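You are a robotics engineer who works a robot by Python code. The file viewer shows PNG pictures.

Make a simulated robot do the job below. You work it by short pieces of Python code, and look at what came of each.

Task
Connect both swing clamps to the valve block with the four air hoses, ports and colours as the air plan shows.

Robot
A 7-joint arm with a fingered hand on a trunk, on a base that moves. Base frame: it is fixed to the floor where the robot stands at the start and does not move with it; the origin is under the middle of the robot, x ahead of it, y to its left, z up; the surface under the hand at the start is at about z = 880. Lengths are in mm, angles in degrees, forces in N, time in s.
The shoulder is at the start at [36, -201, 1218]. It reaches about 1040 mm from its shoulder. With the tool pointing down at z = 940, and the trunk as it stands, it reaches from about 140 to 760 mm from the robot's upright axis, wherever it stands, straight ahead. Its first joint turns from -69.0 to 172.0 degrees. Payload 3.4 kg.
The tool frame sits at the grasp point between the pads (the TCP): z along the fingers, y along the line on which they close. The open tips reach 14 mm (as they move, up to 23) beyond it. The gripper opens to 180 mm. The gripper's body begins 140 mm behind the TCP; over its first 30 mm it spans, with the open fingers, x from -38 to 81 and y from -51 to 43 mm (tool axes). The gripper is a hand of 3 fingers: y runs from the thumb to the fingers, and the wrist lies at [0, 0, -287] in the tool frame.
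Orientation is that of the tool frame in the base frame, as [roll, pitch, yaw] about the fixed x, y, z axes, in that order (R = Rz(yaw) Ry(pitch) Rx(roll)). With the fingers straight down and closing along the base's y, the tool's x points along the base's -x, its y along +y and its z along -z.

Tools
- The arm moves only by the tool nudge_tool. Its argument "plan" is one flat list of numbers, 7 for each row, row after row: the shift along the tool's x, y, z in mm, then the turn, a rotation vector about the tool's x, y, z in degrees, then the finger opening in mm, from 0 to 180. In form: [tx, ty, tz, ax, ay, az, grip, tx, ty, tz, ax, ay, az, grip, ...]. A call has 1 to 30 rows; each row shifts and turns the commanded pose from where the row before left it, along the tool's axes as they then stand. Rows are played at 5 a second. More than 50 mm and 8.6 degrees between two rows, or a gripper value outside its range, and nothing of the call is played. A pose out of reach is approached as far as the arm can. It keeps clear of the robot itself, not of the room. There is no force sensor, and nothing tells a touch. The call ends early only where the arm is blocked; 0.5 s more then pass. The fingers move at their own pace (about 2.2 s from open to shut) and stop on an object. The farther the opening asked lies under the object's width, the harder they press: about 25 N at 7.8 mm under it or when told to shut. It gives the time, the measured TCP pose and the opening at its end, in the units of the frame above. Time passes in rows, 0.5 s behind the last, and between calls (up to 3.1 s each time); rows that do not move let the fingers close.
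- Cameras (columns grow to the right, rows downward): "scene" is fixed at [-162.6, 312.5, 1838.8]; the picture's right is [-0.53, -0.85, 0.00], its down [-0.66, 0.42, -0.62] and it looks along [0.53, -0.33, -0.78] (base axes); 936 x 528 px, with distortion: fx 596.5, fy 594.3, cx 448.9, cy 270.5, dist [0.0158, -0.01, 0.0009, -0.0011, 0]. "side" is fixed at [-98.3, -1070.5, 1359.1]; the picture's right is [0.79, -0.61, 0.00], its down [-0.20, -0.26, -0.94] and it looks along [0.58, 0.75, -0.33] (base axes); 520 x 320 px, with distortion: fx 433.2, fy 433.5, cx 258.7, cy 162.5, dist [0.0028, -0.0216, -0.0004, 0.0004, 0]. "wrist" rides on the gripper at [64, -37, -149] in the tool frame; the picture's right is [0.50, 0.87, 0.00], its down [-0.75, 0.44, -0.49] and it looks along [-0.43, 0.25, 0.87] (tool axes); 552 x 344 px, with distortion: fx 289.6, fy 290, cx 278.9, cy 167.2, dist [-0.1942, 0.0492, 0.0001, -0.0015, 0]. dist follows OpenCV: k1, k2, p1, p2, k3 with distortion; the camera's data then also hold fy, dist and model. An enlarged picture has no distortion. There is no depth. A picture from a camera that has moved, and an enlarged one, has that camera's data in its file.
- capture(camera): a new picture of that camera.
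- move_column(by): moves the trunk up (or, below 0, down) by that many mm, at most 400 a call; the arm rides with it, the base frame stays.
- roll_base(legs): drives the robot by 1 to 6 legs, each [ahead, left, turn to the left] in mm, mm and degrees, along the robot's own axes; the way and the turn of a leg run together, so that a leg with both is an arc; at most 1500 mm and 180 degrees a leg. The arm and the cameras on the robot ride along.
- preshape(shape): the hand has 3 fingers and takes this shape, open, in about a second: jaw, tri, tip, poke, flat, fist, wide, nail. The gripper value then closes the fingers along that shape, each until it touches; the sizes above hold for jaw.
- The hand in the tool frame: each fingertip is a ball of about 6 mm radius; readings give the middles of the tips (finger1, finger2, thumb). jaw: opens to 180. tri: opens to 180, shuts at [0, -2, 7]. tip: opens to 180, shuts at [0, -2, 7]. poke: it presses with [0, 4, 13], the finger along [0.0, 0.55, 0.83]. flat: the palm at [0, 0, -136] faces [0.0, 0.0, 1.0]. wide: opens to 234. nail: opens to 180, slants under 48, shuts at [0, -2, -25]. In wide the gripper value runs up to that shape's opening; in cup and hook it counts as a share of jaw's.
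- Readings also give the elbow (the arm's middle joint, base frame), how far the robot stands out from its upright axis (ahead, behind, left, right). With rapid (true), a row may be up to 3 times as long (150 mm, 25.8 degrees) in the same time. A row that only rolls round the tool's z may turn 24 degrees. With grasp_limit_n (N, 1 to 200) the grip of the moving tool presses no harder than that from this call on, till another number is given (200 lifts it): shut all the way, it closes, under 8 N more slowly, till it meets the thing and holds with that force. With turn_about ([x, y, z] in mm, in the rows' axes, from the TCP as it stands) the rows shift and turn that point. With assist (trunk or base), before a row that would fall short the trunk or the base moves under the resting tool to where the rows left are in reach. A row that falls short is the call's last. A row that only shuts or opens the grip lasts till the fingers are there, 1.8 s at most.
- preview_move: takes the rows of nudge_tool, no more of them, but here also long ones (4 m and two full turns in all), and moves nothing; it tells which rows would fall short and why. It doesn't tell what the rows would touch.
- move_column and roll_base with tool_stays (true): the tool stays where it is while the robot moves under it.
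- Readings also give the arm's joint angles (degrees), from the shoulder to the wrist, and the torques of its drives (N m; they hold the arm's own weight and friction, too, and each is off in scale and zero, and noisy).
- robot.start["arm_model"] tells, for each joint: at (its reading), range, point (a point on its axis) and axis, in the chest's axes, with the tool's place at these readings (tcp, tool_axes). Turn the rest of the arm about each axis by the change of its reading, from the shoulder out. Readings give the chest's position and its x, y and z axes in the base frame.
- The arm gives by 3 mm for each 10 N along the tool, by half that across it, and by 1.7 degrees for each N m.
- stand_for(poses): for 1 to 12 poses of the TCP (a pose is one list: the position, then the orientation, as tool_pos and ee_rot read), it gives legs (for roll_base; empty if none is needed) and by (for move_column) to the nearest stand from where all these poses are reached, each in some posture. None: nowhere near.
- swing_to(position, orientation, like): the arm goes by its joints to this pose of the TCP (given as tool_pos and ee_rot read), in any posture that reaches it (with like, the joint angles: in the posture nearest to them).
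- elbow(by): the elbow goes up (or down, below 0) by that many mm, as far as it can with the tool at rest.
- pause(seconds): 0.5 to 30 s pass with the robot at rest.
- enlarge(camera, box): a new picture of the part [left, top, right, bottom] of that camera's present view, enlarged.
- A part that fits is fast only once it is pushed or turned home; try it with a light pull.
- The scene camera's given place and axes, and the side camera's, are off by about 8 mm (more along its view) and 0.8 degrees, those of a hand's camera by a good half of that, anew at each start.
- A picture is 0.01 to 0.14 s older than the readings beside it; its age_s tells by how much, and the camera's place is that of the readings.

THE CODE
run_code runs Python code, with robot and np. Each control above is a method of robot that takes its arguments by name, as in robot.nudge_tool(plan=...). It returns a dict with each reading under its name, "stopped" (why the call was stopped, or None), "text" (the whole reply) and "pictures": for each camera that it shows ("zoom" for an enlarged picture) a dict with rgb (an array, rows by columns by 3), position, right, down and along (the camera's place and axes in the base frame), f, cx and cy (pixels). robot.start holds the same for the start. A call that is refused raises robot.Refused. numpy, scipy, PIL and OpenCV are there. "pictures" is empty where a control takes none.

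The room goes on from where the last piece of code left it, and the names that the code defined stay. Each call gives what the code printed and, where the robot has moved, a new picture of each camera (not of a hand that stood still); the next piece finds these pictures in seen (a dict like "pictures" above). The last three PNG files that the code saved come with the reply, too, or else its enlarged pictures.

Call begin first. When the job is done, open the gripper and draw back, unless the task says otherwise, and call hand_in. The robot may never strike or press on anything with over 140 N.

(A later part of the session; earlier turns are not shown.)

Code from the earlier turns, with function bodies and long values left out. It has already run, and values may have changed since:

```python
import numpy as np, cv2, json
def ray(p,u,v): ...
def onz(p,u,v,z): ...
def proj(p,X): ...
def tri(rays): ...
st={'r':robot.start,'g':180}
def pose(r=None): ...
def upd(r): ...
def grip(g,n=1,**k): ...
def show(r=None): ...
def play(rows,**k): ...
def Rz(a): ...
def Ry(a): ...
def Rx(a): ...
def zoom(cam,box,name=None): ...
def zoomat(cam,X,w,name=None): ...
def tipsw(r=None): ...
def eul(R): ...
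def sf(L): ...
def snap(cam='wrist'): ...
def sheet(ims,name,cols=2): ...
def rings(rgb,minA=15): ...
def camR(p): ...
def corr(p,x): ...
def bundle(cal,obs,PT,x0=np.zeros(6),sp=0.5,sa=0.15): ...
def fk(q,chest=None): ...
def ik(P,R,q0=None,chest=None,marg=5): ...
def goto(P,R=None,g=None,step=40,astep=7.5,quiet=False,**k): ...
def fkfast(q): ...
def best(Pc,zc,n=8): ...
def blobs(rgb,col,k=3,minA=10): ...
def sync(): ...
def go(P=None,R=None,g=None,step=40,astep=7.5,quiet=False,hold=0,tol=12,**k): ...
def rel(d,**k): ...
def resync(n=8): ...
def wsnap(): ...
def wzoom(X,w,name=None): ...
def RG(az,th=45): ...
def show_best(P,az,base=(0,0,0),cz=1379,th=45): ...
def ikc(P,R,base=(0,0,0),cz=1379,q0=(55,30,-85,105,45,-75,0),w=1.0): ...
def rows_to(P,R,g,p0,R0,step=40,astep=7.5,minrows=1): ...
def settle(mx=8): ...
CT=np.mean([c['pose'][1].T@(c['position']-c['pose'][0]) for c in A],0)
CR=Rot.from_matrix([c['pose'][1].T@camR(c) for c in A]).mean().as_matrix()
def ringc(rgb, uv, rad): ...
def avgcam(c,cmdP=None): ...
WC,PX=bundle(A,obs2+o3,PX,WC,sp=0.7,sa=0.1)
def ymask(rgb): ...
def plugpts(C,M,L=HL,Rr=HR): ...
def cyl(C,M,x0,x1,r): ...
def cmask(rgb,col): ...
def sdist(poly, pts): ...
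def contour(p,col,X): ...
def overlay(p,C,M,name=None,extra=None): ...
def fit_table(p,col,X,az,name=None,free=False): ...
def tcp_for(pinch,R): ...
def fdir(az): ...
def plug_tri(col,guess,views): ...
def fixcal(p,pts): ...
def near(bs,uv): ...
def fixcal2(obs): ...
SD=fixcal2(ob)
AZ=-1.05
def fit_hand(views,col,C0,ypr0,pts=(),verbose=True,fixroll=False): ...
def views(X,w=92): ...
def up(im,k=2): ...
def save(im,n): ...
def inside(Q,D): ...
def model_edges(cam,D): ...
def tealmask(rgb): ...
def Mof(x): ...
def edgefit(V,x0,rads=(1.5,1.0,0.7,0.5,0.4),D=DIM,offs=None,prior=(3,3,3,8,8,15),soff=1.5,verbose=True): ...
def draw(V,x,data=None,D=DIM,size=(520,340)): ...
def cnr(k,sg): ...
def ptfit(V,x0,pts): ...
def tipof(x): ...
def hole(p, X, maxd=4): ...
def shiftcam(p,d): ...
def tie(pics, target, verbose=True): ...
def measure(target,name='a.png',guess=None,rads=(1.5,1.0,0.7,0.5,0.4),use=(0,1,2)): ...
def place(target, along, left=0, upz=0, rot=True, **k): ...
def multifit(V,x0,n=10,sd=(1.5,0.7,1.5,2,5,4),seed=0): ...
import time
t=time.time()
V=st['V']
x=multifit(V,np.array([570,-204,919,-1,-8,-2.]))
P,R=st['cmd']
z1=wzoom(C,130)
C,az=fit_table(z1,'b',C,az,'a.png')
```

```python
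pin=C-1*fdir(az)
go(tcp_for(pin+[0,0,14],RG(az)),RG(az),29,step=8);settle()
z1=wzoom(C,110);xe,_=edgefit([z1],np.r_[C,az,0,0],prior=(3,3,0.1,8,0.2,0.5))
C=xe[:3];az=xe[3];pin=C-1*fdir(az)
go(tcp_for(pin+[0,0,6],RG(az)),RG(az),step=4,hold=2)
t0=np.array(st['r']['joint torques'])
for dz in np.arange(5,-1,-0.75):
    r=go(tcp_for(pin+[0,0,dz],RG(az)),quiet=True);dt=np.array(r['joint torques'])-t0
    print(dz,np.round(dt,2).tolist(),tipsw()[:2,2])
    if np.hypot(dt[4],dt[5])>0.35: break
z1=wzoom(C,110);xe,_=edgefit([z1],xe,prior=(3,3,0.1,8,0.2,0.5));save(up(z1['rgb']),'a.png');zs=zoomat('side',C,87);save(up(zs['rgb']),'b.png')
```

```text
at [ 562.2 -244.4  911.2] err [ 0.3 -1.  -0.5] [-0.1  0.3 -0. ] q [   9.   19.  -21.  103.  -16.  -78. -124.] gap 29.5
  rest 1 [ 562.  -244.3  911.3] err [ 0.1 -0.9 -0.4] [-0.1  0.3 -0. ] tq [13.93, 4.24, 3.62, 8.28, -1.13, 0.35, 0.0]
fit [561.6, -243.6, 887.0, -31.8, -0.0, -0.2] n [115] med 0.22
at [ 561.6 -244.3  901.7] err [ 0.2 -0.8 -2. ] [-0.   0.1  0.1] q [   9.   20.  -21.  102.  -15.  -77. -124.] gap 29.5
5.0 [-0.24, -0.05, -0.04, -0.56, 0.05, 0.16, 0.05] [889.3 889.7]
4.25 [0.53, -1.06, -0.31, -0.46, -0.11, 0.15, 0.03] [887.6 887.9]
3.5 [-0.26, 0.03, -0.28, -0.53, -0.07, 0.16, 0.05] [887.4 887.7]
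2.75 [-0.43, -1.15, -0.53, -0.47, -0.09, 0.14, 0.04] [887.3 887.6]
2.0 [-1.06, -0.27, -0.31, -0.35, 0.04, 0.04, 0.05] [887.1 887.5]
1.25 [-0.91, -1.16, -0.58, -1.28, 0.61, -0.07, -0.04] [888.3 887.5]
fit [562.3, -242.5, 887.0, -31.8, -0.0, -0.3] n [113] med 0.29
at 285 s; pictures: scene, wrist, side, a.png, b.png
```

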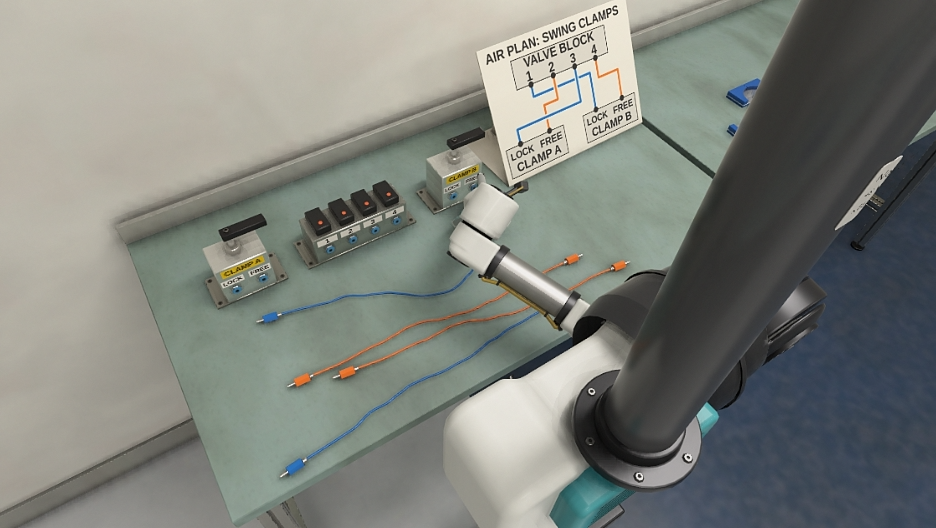

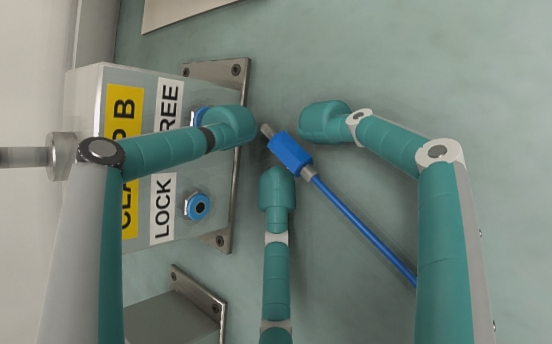

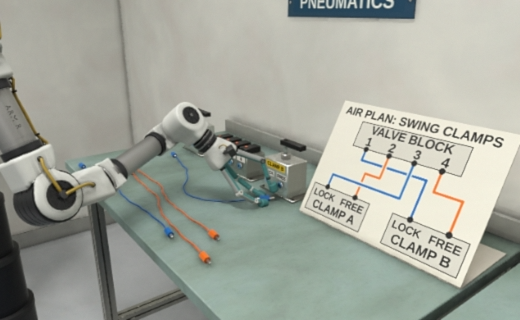

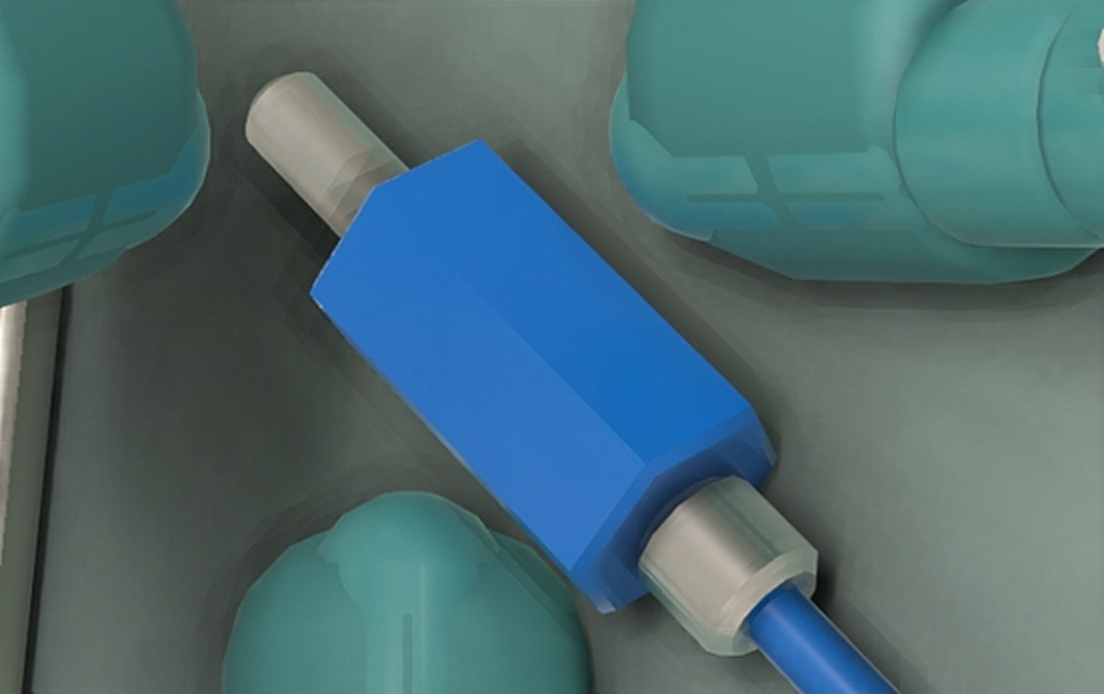

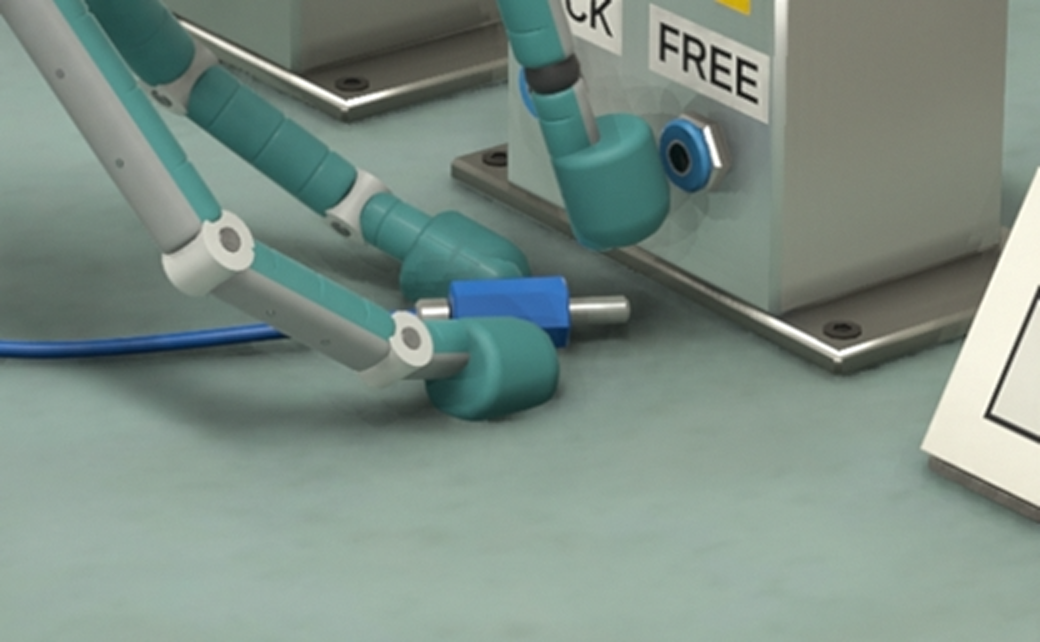

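```python
zsC=corr(zs,SD);d,u=tie([zsC],'BF');print(d,u);zsC=shiftcam(zsC,d)
w0=wsnap();d,u=tie([w0,wzoom(PX['BL'],100)],'BL');print(d,u);z1t=shiftcam(z1,d)
xx=multifit([z1t,zsC],xe,n=6,sd=(1,1,1.5,1,1,1))
ims=[]
for p in (z1t,zsC):
    im=up(p['rgb'])
    for T_ in tipsw():
        c=proj(p,T_)[0]*2+.5;mm=2*p['f']/((T_-p['position'])@p['along'])
        cv2.circle(im,tuple(np.round(c).astype(int).tolist()),int(6*mm),(255,0,255),1,cv2.LINE_AA)
        q=proj(p,np.r_[T_[:2],880])[0]*2;cv2.drawMarker(im,tuple(np.round(q).astype(int).tolist()),(255,255,0),cv2.MARKER_CROSS,9,1)
    ims.append(im)
save(ims[0],'a.png');save(ims[1],'b.png');sheet(draw([z1t,zsC],xx),'c.png')
```

```text
[0. 0. 0.] []
[-0.  -0.4 -0.2] ['BL']
  206 [563.4, -242.8, 885.3, -32.7, -2.0, -0.2, 0.4, -0.2]
  200 [563.1, -242.6, 885.4, -33.1, -2.7, -0.3, 0.7, -0.1]
  197 [563.2, -242.6, 885.3, -33.1, -2.7, -0.3, 0.7, -0.1]
at 285 s; pictures: a.png, b.png, c.png
```

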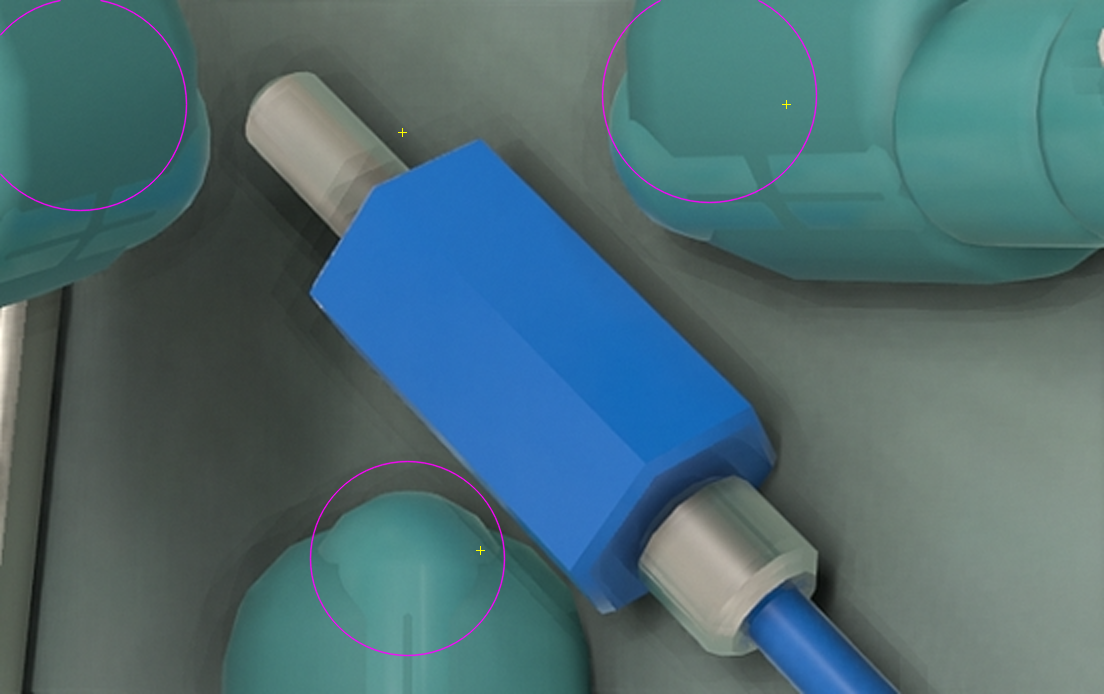

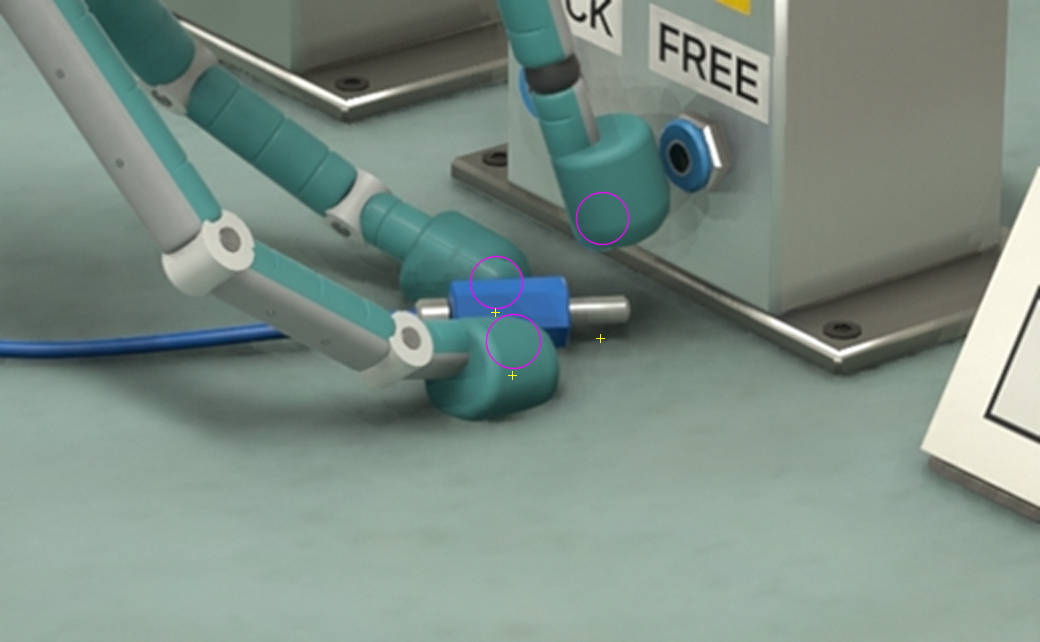

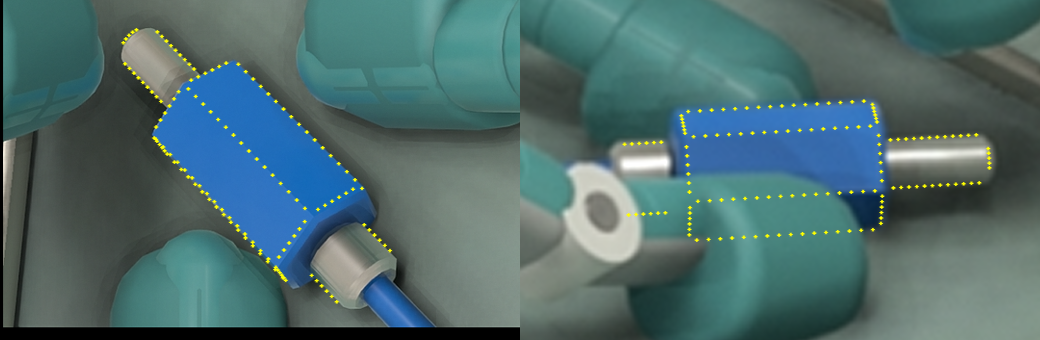

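```python
rel([0,0,1.0],quiet=True)
xe=xx[:6];ims=[]
for g in [26,23,20,17]:
    r=go(g=g,hold=3,quiet=True)
    z1=wzoom(C,110);zs=corr(zoomat('side',C,87),SD);xe,_=edgefit([z1,zs],xe,verbose=False)
    print(g,r['finger_gap'],r['fingertips'],r['joint torques'][4:6],np.round(xe[:6],1).tolist());ims+=[z1['rgb'][:340,:520],draw([zs],xe[:6])[0]]
sheet(ims,'a.png')
```

```text
26 25.8 [[16.8, 10.1, 6.8], [-17.0, 10.1, 6.4], [-0.2, -19.0, 7.3]] [-0.99, 0.26] [562.8, -244.1, 886.9, -33.5, -2.3, -0.4]
23 23.3 [[16.1, 10.1, 7.3], [-16.7, 10.1, 7.4], [0.1, -18.1, 6.1]] [-1.03, 0.29] [563.8, -244.7, 886.9, -33.5, -2.7, -0.3]
20 19.5 [[15.2, 8.7, 6.3], [-14.9, 9.1, 6.9], [0.1, -16.1, 6.6]] [-1.11, 0.31] [564.4, -245.7, 888.0, -33.5, -2.7, -1.0]
17 16.1 [[12.3, 6.6, 7.6], [-12.7, 7.7, 8.9], [0.4, -15.5, 7.2]] [-0.95, 0.32] [564.2, -246.2, 889.0, -34.7, -5.4, -1.5]
at 290 s; pictures: scene, wrist, side, a.png
```

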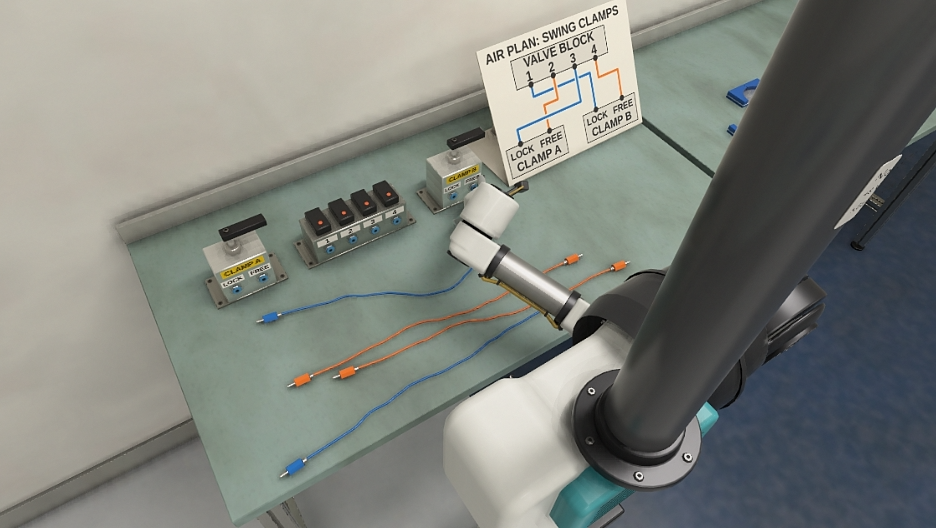

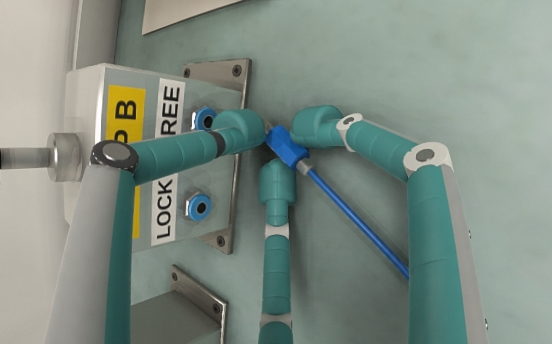

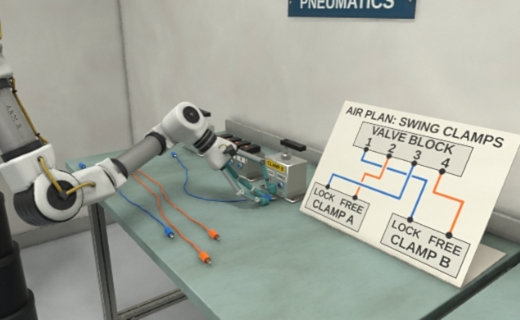

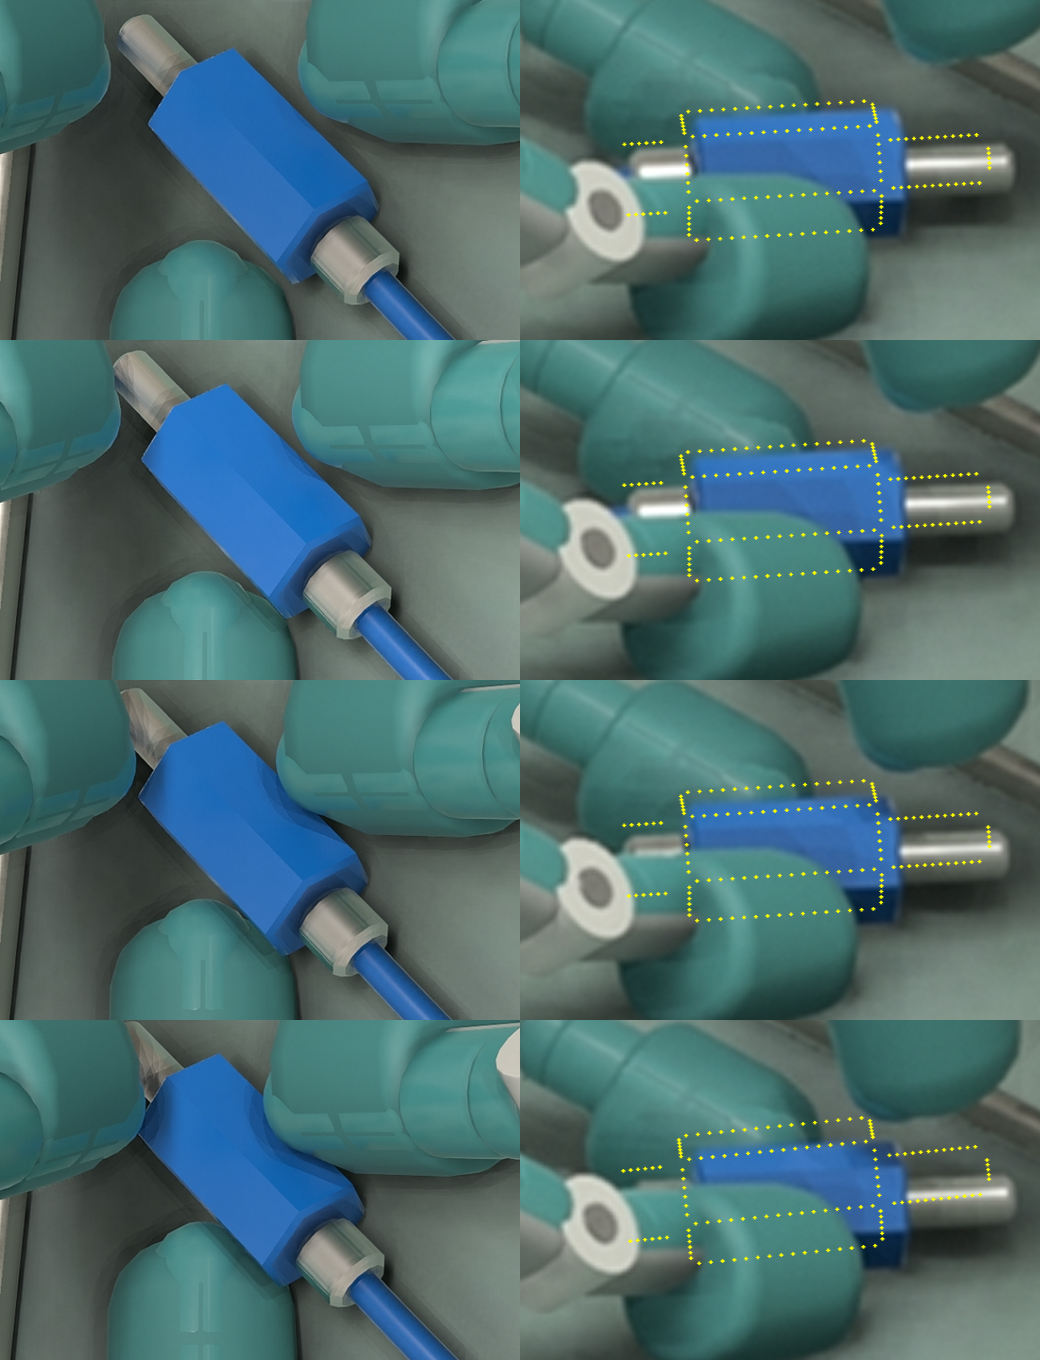

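```python
def rawcam(p):
    # the wrist camera in the tool frame, free of reading noise
    q=dict(p);q['position']=CT.copy();q['right'],q['down'],q['along']=CR.T;return corr(q,WC)
BOX=[226,95,336,164]
def handview():
    p=zoom('wrist',BOX);P,R=pose();Mc=camR(p);w=robot.capture(camera='wrist')['pictures']['wrist']
    Rrel=camR(w).T@Mc
    q=dict(p);q['position']=CT.copy();q['right'],q['down'],q['along']=(CR@Rrel).T
    return corr(q,WC)
def side_crop(X,w=87,sz=(520,340),k=2.6):
    z=corr(zoomat('side',X,w),SD);c=proj(z,X)[0];return cv2.warpAffine(z['rgb'],np.array([[k,0,sz[0]/2-k*c[0]],[0,k,sz[1]/2-k*c[1]]]),sz,flags=cv2.INTER_CUBIC)
ims=[handview()['rgb'][:340,:520],side_crop(C)]
rel([0,0,8],step=4,hold=1);show();ims+=[handview()['rgb'][:340,:520],side_crop(C+[0,0,8])]
upd(robot.pause(seconds=10));show();ims+=[handview()['rgb'][:340,:520],side_crop(C+[0,0,8])]
sheet(ims,'a.png')
```

```text
at [ 562.  -242.4  908.8] err [0.6 1.1 0.9] [-0.1  0.2  0.1] q [   9.   20.  -21.  103.  -15.  -77. -124.] gap 16.2
t 291.1 pos [562.0, -242.4, 908.8] rot [-135.1, -0.2, -121.7] gap 16.2 tips [[12.3, 6.6, 7.6], [-13.4, 7.1, 6.8], [0.4, -15.5, 7.2]] q [9.0, 19.9, -21.3, 102.8, -15.0, -77.4, -123.8]
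t 301.1 pos [562.0, -242.4, 908.9] rot [-135.1, -0.2, -121.7] gap 16.5 tips [[12.3, 6.6, 7.6], [-13.4, 7.1, 6.8], [0.4, -15.5, 7.2]] q [9.0, 19.9, -21.3, 102.8, -15.0, -77.4, -123.8]
at 301 s; pictures: scene, wrist, side, a.png
```

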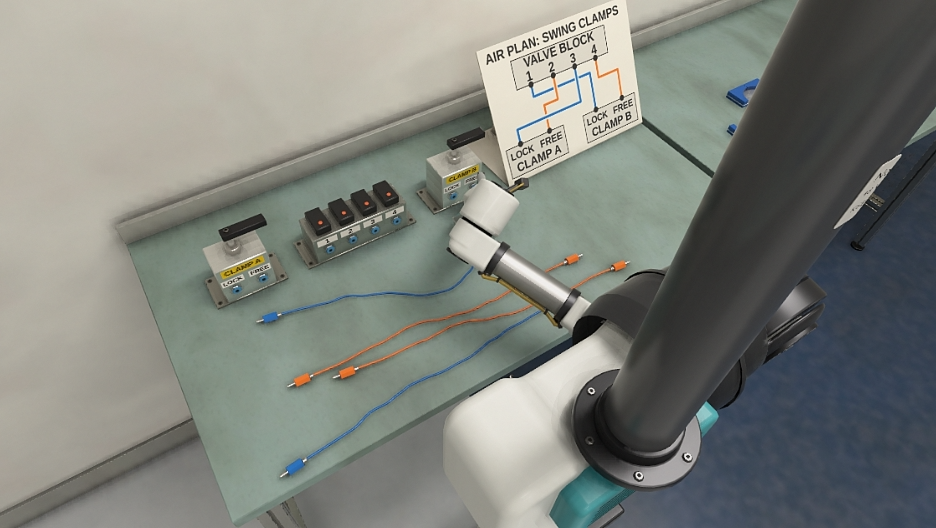

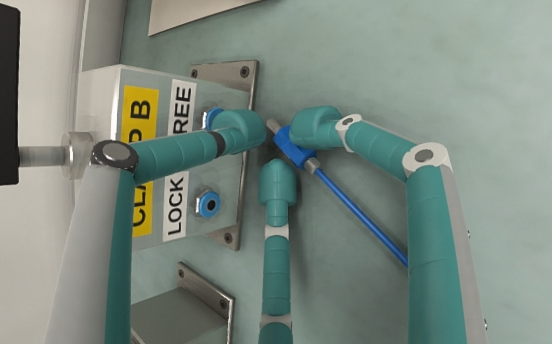

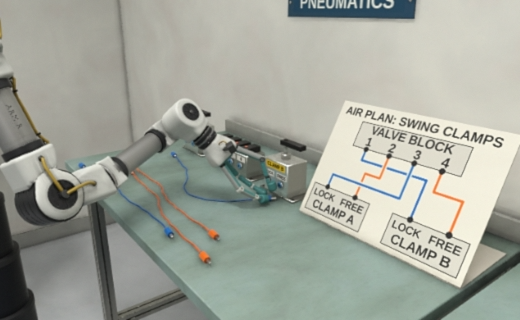

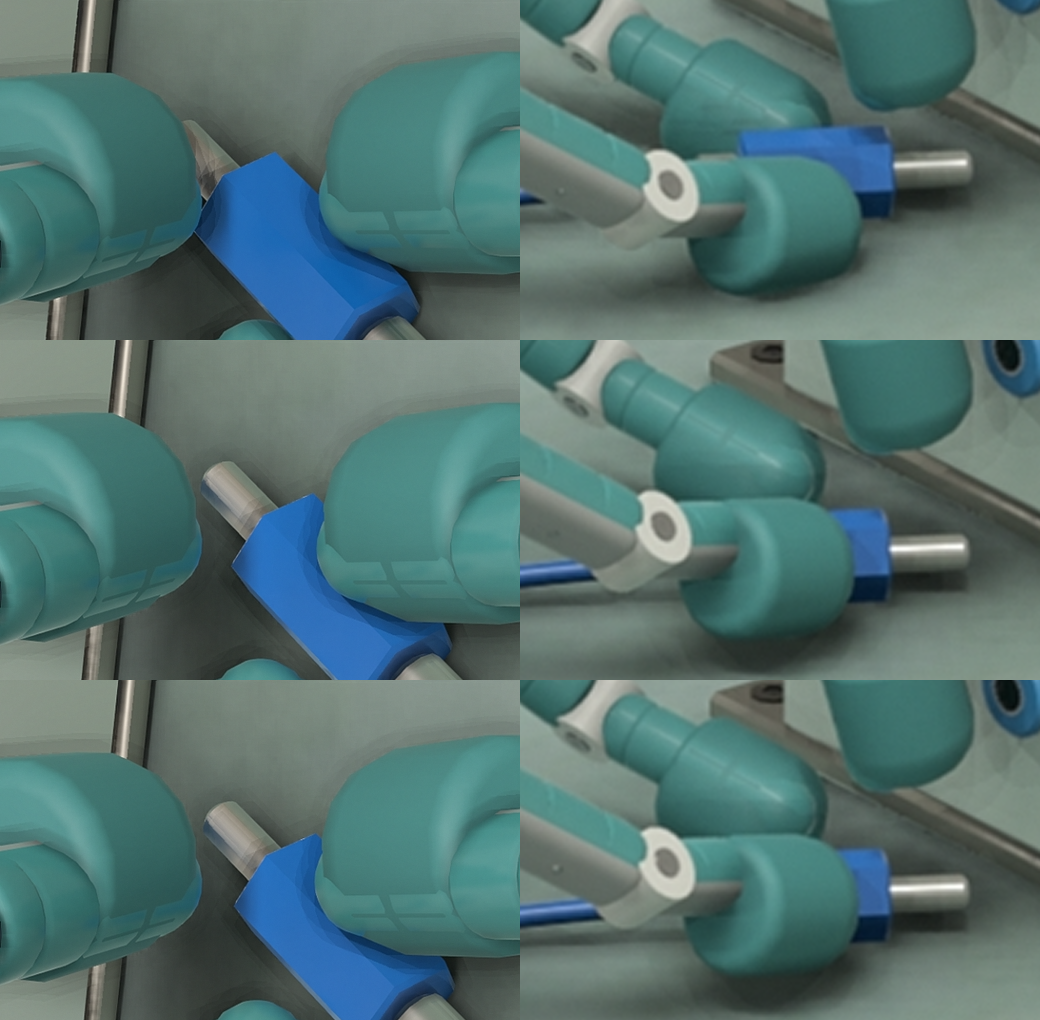

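```python
BOX=[231,108,341,177]
def tipmodel(g):
    r=6+g/2;return np.array([[.866*r,r/2,7],[-.866*r,r/2,7],[0,-r,7]])
def pinch_tcp(pt,R,g): return np.array(pt,float)-R@np.array([0,(6+g/2)/2,7.])
def two(X): return [handview()['rgb'][:340,:520],side_crop(X)]
def tq(): return np.array(st['r']['joint torques'])
R=RG(az)
go(pinch_tcp([*pin[:2],896],R,26),R,26,hold=4,quiet=True);t0=tq()
for z in [890,888,887,886,885]:
    go(pinch_tcp([*pin[:2],z],R,26),hold=2,quiet=True);print(z,np.round(tq()-t0,2).tolist(),tipsw()[:2,2],st['r']['fingertips'])
ims=two(C)
for g in [22,18]:
    go(pinch_tcp([*pin[:2],885],R,g),g=g,hold=4,quiet=True);print(g,np.round(tq()-t0,2).tolist(),tipsw()[:2,2],st['r']['finger_gap'],st['r']['fingertips']);ims+=two(C)
sheet(ims,'a.png')
```

```text
890 [-0.64, -0.02, 0.03, -0.35, -0.08, 0.04, 0.08] [889.5 889.1] [[16.8, 8.2, 8.7], [-16.8, 9.7, 7.6], [0.4, -18.7, 7.9]]
888 [-0.44, -0.71, -0.04, -0.49, 0.23, -0.09, -0.01] [887.7 888.1] [[16.9, 9.6, 7.2], [-16.6, 9.1, 7.0], [0.4, -18.7, 7.9]]
887 [-1.86, -0.82, -0.4, -1.27, 0.58, -0.23, 0.02] [887.  887.2] [[16.9, 9.6, 7.2], [-16.0, 9.4, 6.9], [0.4, -18.7, 7.9]]
886 [-1.82, -0.34, -0.43, -1.47, 0.66, -0.24, 0.03] [887.4 887.3] [[16.0, 9.1, 7.2], [-16.0, 9.4, 6.9], [0.4, -18.7, 7.9]]
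885 [-2.57, -0.81, -0.97, -2.94, 1.02, -0.53, 0.05] [886.1 886.1] [[16.0, 9.1, 7.2], [-17.0, 9.1, 7.2], [0.4, -18.7, 7.9]]
22 [-3.5, -1.19, -0.99, -2.59, 1.32, -0.69, 0.05] [886.5 886.7] 20.9 [[14.0, 7.8, 7.3], [-15.2, 7.9, 7.0], [0.1, -17.7, 7.9]]
18 [-1.64, -0.59, -0.19, -1.94, 0.72, -0.26, 0.02] [886.8 886.5] 17.7 [[13.5, 4.9, 5.4], [-13.5, 4.9, 5.9], [0.4, -11.8, 5.7]]
at 309 s; pictures: scene, wrist, side, a.png
```

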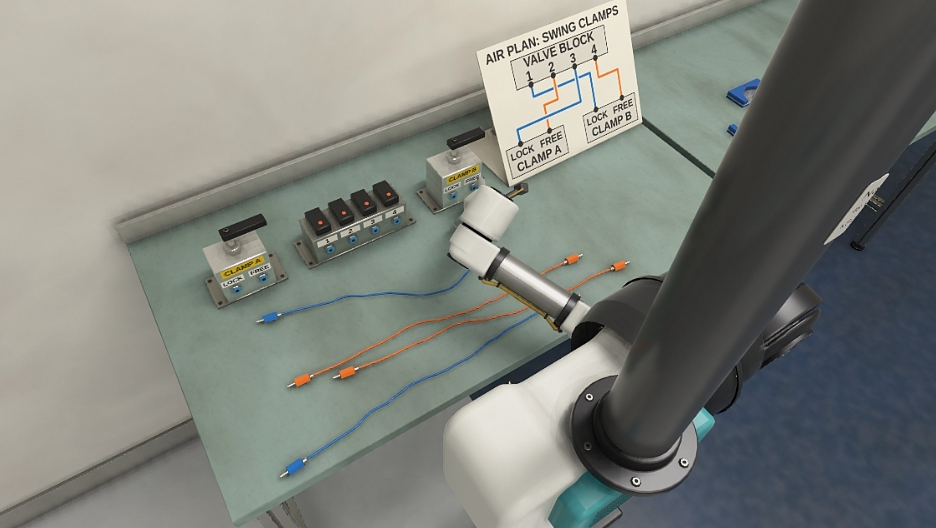

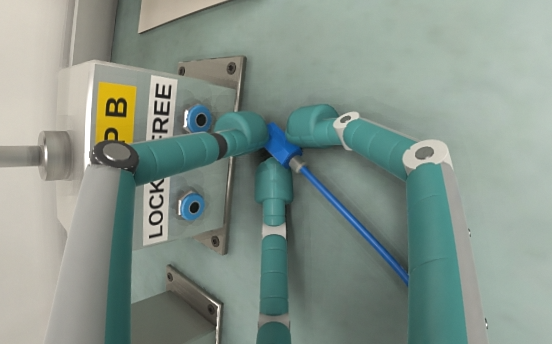

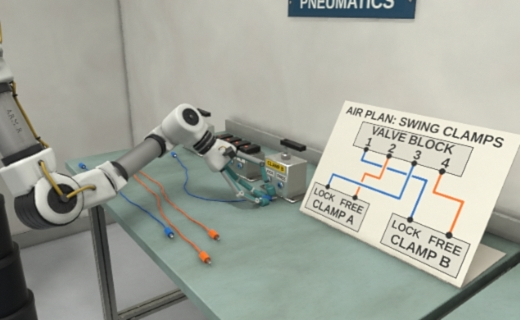

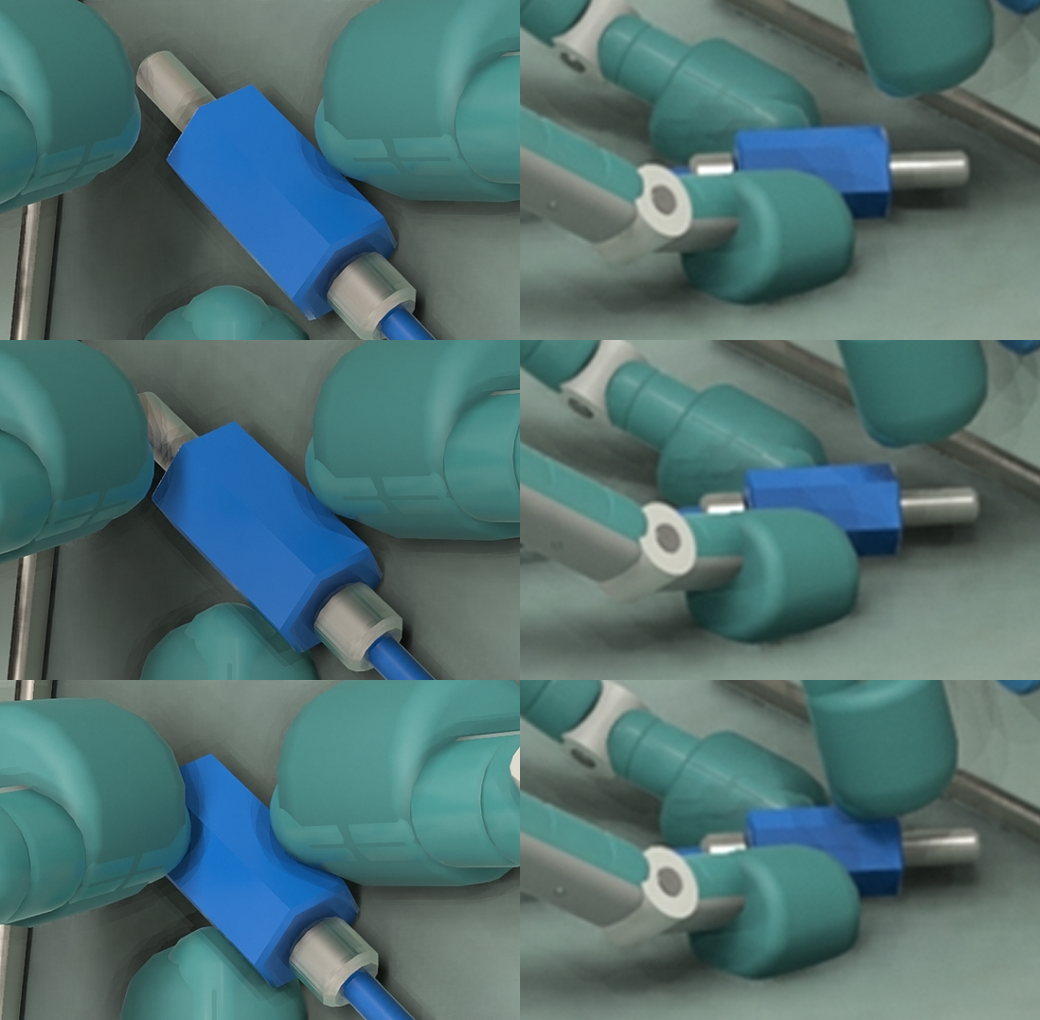

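```python
rel([0,0,5],step=2,hold=1);show();ims=two(C+[0,0,2])
rel([0,0,7],step=3,hold=1);show();ims+=two(C+[0,0,9])
upd(robot.pause(seconds=10));show();ims+=two(C+[0,0,9])
sheet(ims,'a.png')
```

```text
at [ 560.8 -243.3  898.2] err [-0.3 -0.  -2.1] [0.1 0.1 0. ] q [   9.   20.  -22.  103.  -15.  -77. -124.] gap 18.1
t 310.4 pos [560.8, -243.3, 898.2] rot [-135.1, 0.0, -121.8] gap 18.1 tips [[14.2, 8.3, 8.2], [-14.3, 7.9, 8.4], [0.5, -15.1, 7.0]] q [9.0, 20.1, -21.5, 102.9, -15.0, -77.4, -123.5]
at [ 561.5 -243.8  904.6] err [ 0.4 -0.5 -2.7] [0.1 0.  0. ] q [   9.   20.  -21.  104.  -15.  -78. -124.] gap 18.8
t 311.8 pos [561.5, -243.8, 904.6] rot [-135.1, 0.1, -121.8] gap 18.8 tips [[13.1, 8.4, 8.3], [-13.7, 7.7, 7.5], [0.5, -15.1, 7.0]] q [9.2, 20.2, -21.4, 103.7, -14.6, -78.3, -123.9]
t 321.8 pos [561.5, -244.1, 904.6] rot [-135.1, 0.1, -121.8] gap 18.8 tips [[13.1, 8.4, 8.3], [-13.7, 7.7, 7.5], [0.5, -15.1, 7.0]] q [9.2, 20.2, -21.4, 103.7, -14.6, -78.3, -123.9]
at 322 s; pictures: scene, wrist, side, a.png
```

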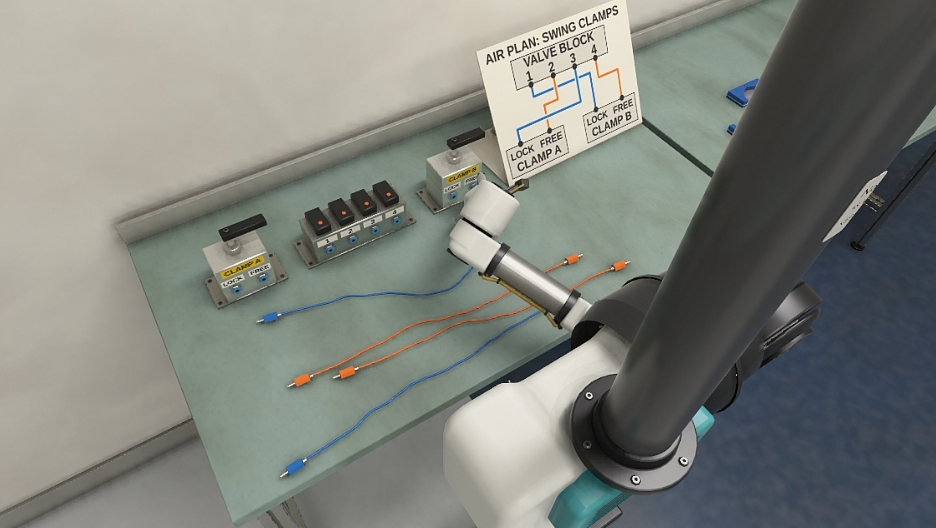

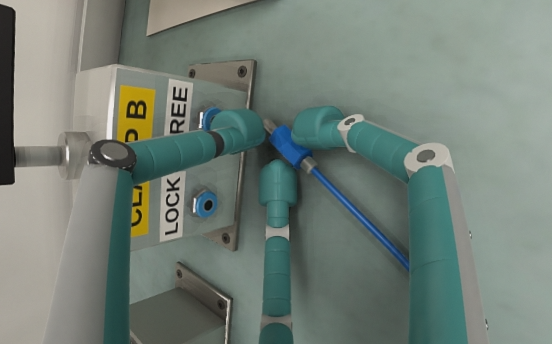

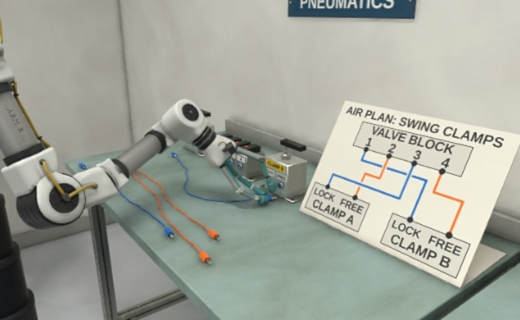

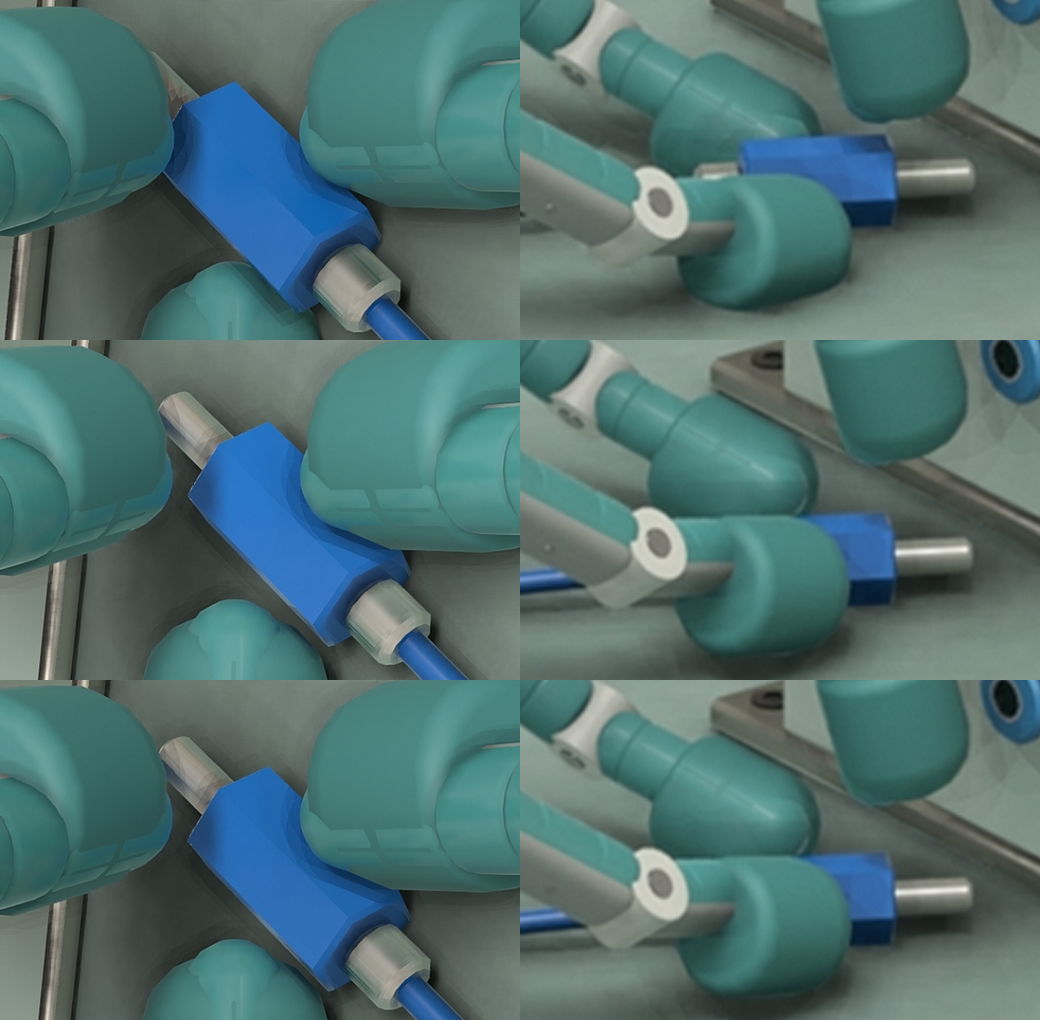

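```python
def RK(az,th=45,k=0): return RG(az,th)@Rz(120*k)
def ptcp(pt,az,th,k,g): return np.array(pt,float)-RG(az,th)@np.array([0,(6+g/2)/2,7.])
go(g=30,hold=2,quiet=True)
rel([-15,10,45],step=10,quiet=True)
go(R=RK(az,45,1),astep=6);settle()
# free-air behaviour of the finger controller
for g in [18,30,13]:
    st['g']=g
    for i in range(5):
        r=grip(g) if i==0 else upd(robot.pause(seconds=0.5));print(g,r['t'],r['finger_gap'],r['fingertips'])
go(g=28,hold=3,quiet=True)
```

```text
at [ 547.1 -232.8  951.8] err [ 1.   0.5 -0.5] [0.1 0.1 0. ] q [ 10. -10.   2. 108. -30. -76. -37.] gap 29.9
  rest 1 [ 547.2 -232.7  951.8] err [ 1.1  0.6 -0.5] [0.1 0.1 0. ] tq [14.19, -2.37, -1.74, 8.09, -0.91, 0.53, -0.01]
18 336.1 17.7 [[13.3, 7.0, 6.7], [-13.4, 7.8, 7.4], [-0.3, -14.7, 6.7]]
18 336.6 18.2 [[13.4, 7.8, 7.3], [-13.4, 7.8, 7.4], [-0.3, -14.7, 6.7]]
18 337.1 18.2 [[13.4, 7.8, 7.3], [-13.4, 7.8, 7.4], [-0.3, -14.7, 6.7]]
18 337.6 18.2 [[13.4, 7.8, 7.3], [-13.4, 7.8, 7.4], [-0.3, -14.7, 6.7]]
18 338.1 18.2 [[13.4, 7.8, 7.3], [-13.4, 7.8, 7.4], [-0.3, -14.7, 6.7]]
30 338.8 29.9 [[17.2, 11.6, 7.2], [-17.6, 11.4, 6.8], [-0.1, -21.0, 7.4]]
30 339.3 30.0 [[19.2, 10.9, 7.3], [-17.6, 11.4, 6.8], [-0.1, -21.0, 7.4]]
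30 339.8 30.0 [[19.2, 10.9, 7.3], [-17.6, 11.4, 6.8], [-0.1, -21.0, 7.4]]
30 340.3 30.0 [[19.2, 10.9, 7.3], [-17.6, 11.4, 6.8], [-0.1, -21.0, 7.4]]
30 340.8 30.0 [[19.2, 10.9, 7.3], [-17.6, 11.4, 6.8], [-0.1, -21.0, 7.4]]
13 342.0 11.0 [[10.5, 6.6, 7.2], [-11.2, 6.1, 6.9], [-0.2, -12.0, 6.6]]
13 342.5 11.0 [[10.9, 5.7, 8.5], [-11.5, 5.1, 7.5], [-0.2, -12.0, 6.6]]
13 343.0 11.0 [[10.9, 5.7, 8.5], [-11.5, 5.1, 7.5], [-0.2, -12.0, 6.6]]
13 343.5 11.0 [[10.9, 5.7, 8.5], [-11.5, 5.1, 7.5], [-0.2, -12.0, 6.6]]
13 344.0 11.0 [[10.9, 5.7, 8.5], [-11.5, 5.1, 7.5], [-0.2, -12.0, 6.6]]
at 345 s; pictures: scene, wrist, side
```

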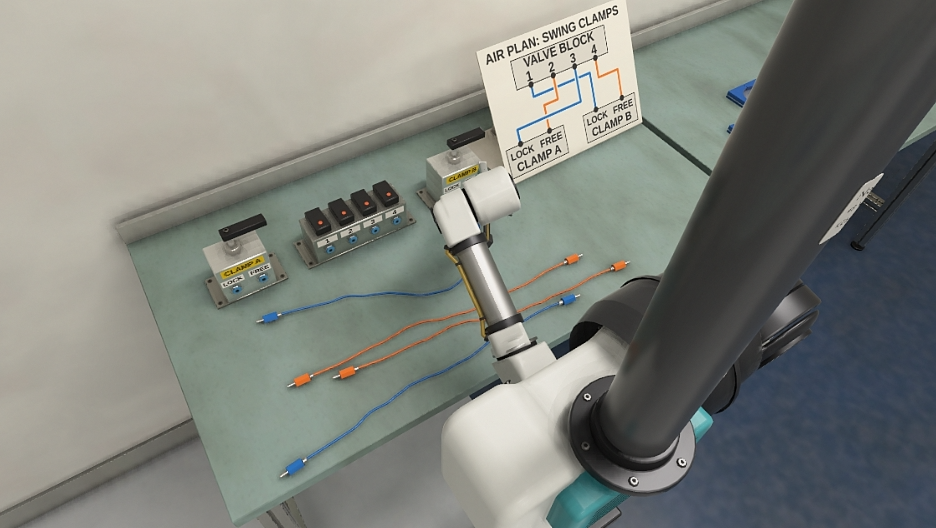

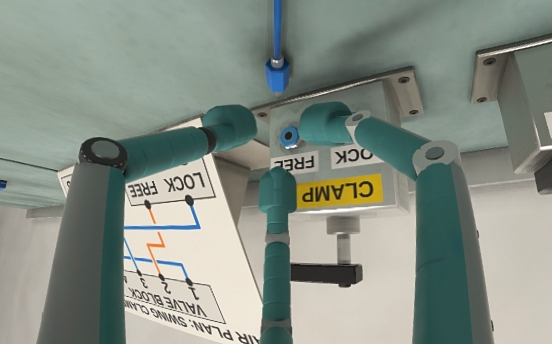

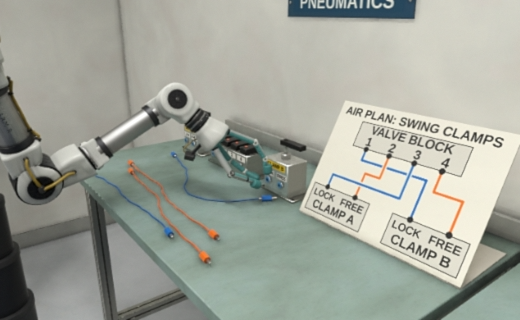

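```python
print(st['r']['elbow'])
go(ptcp([*pin[:2],905],az,45,1,28),step=10);settle()
z1=wzoom(C,100);zs=corr(zoomat('side',C,87),SD)
xe=multifit([z1,zs],np.r_[C+[1,-1,-1],az-2,-2,0],n=6,sd=(1.5,1.5,1,2,1,1));sheet(draw([z1,zs],xe),'b.png')
C=xe[:3];az=xe[3];pin=C-1*fdir(az);R=RK(az,45,1)
go(ptcp([*pin[:2],893],az,45,1,26),R,26,step=5,hold=3);t0=tq()
for z in [890,888.5,887.5]:
    go(ptcp([*pin[:2],z],az,45,1,26),hold=2,quiet=True);print(z,np.round(tq()-t0,2).tolist(),tipsw()[[0,2],2],st['r']['fingertips'])
BOX=[223,90,333,159]
sheet(two(C),'a.png')
```

```text
[60.3, -34.6, 1002.6]
at [ 563.  -242.6  917.4] err [0.4 1.6 0.4] [0.1 0.1 0. ] q [ 10.  -8.   4. 102. -29. -70. -34.] gap 26.8
  rest 1 [ 563.  -242.7  917.3] err [0.4 1.5 0.3] [0.1 0.1 0. ] tq [14.53, -1.71, -1.59, 8.51, -0.96, 0.5, 0.0]
  96 [562.9, -244.7, 886.5, -32.5, -1.3, 0.2, -0.0, 0.2]
  92 [561.7, -243.9, 886.8, -32.8, -0.6, 0.0, -0.2, 0.5]
  90 [564.4, -243.6, 885.5, -29.9, -0.0, -6.3, -0.0, 0.1]
at [ 564.2 -243.4  903.2] err [ 0.6  1.7 -1.5] [0.1 0.1 0.3] q [ 10.  -8.   4. 100. -29. -69. -33.] gap 24.8
890 [0.63, -0.77, 0.21, -0.2, -0.08, -0.11, 0.01] [887.9 888.7] [[16.5, 9.6, 7.9], [-17.1, 10.1, 7.7], [-0.3, -18.4, 7.3]]
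888.5 [-0.18, -0.01, 0.22, -0.06, 0.05, 0.0, 0.0] [887.4 888.2] [[16.5, 9.6, 7.9], [-17.1, 10.1, 7.7], [-0.3, -18.4, 7.3]]
887.5 [-0.69, -1.19, 0.03, -1.52, 0.54, -0.38, 0.01] [886.6 887.4] [[16.5, 9.6, 7.9], [-17.1, 10.1, 7.7], [-0.3, -18.4, 7.3]]
at 354 s; pictures: scene, wrist, side, b.png, a.png
```

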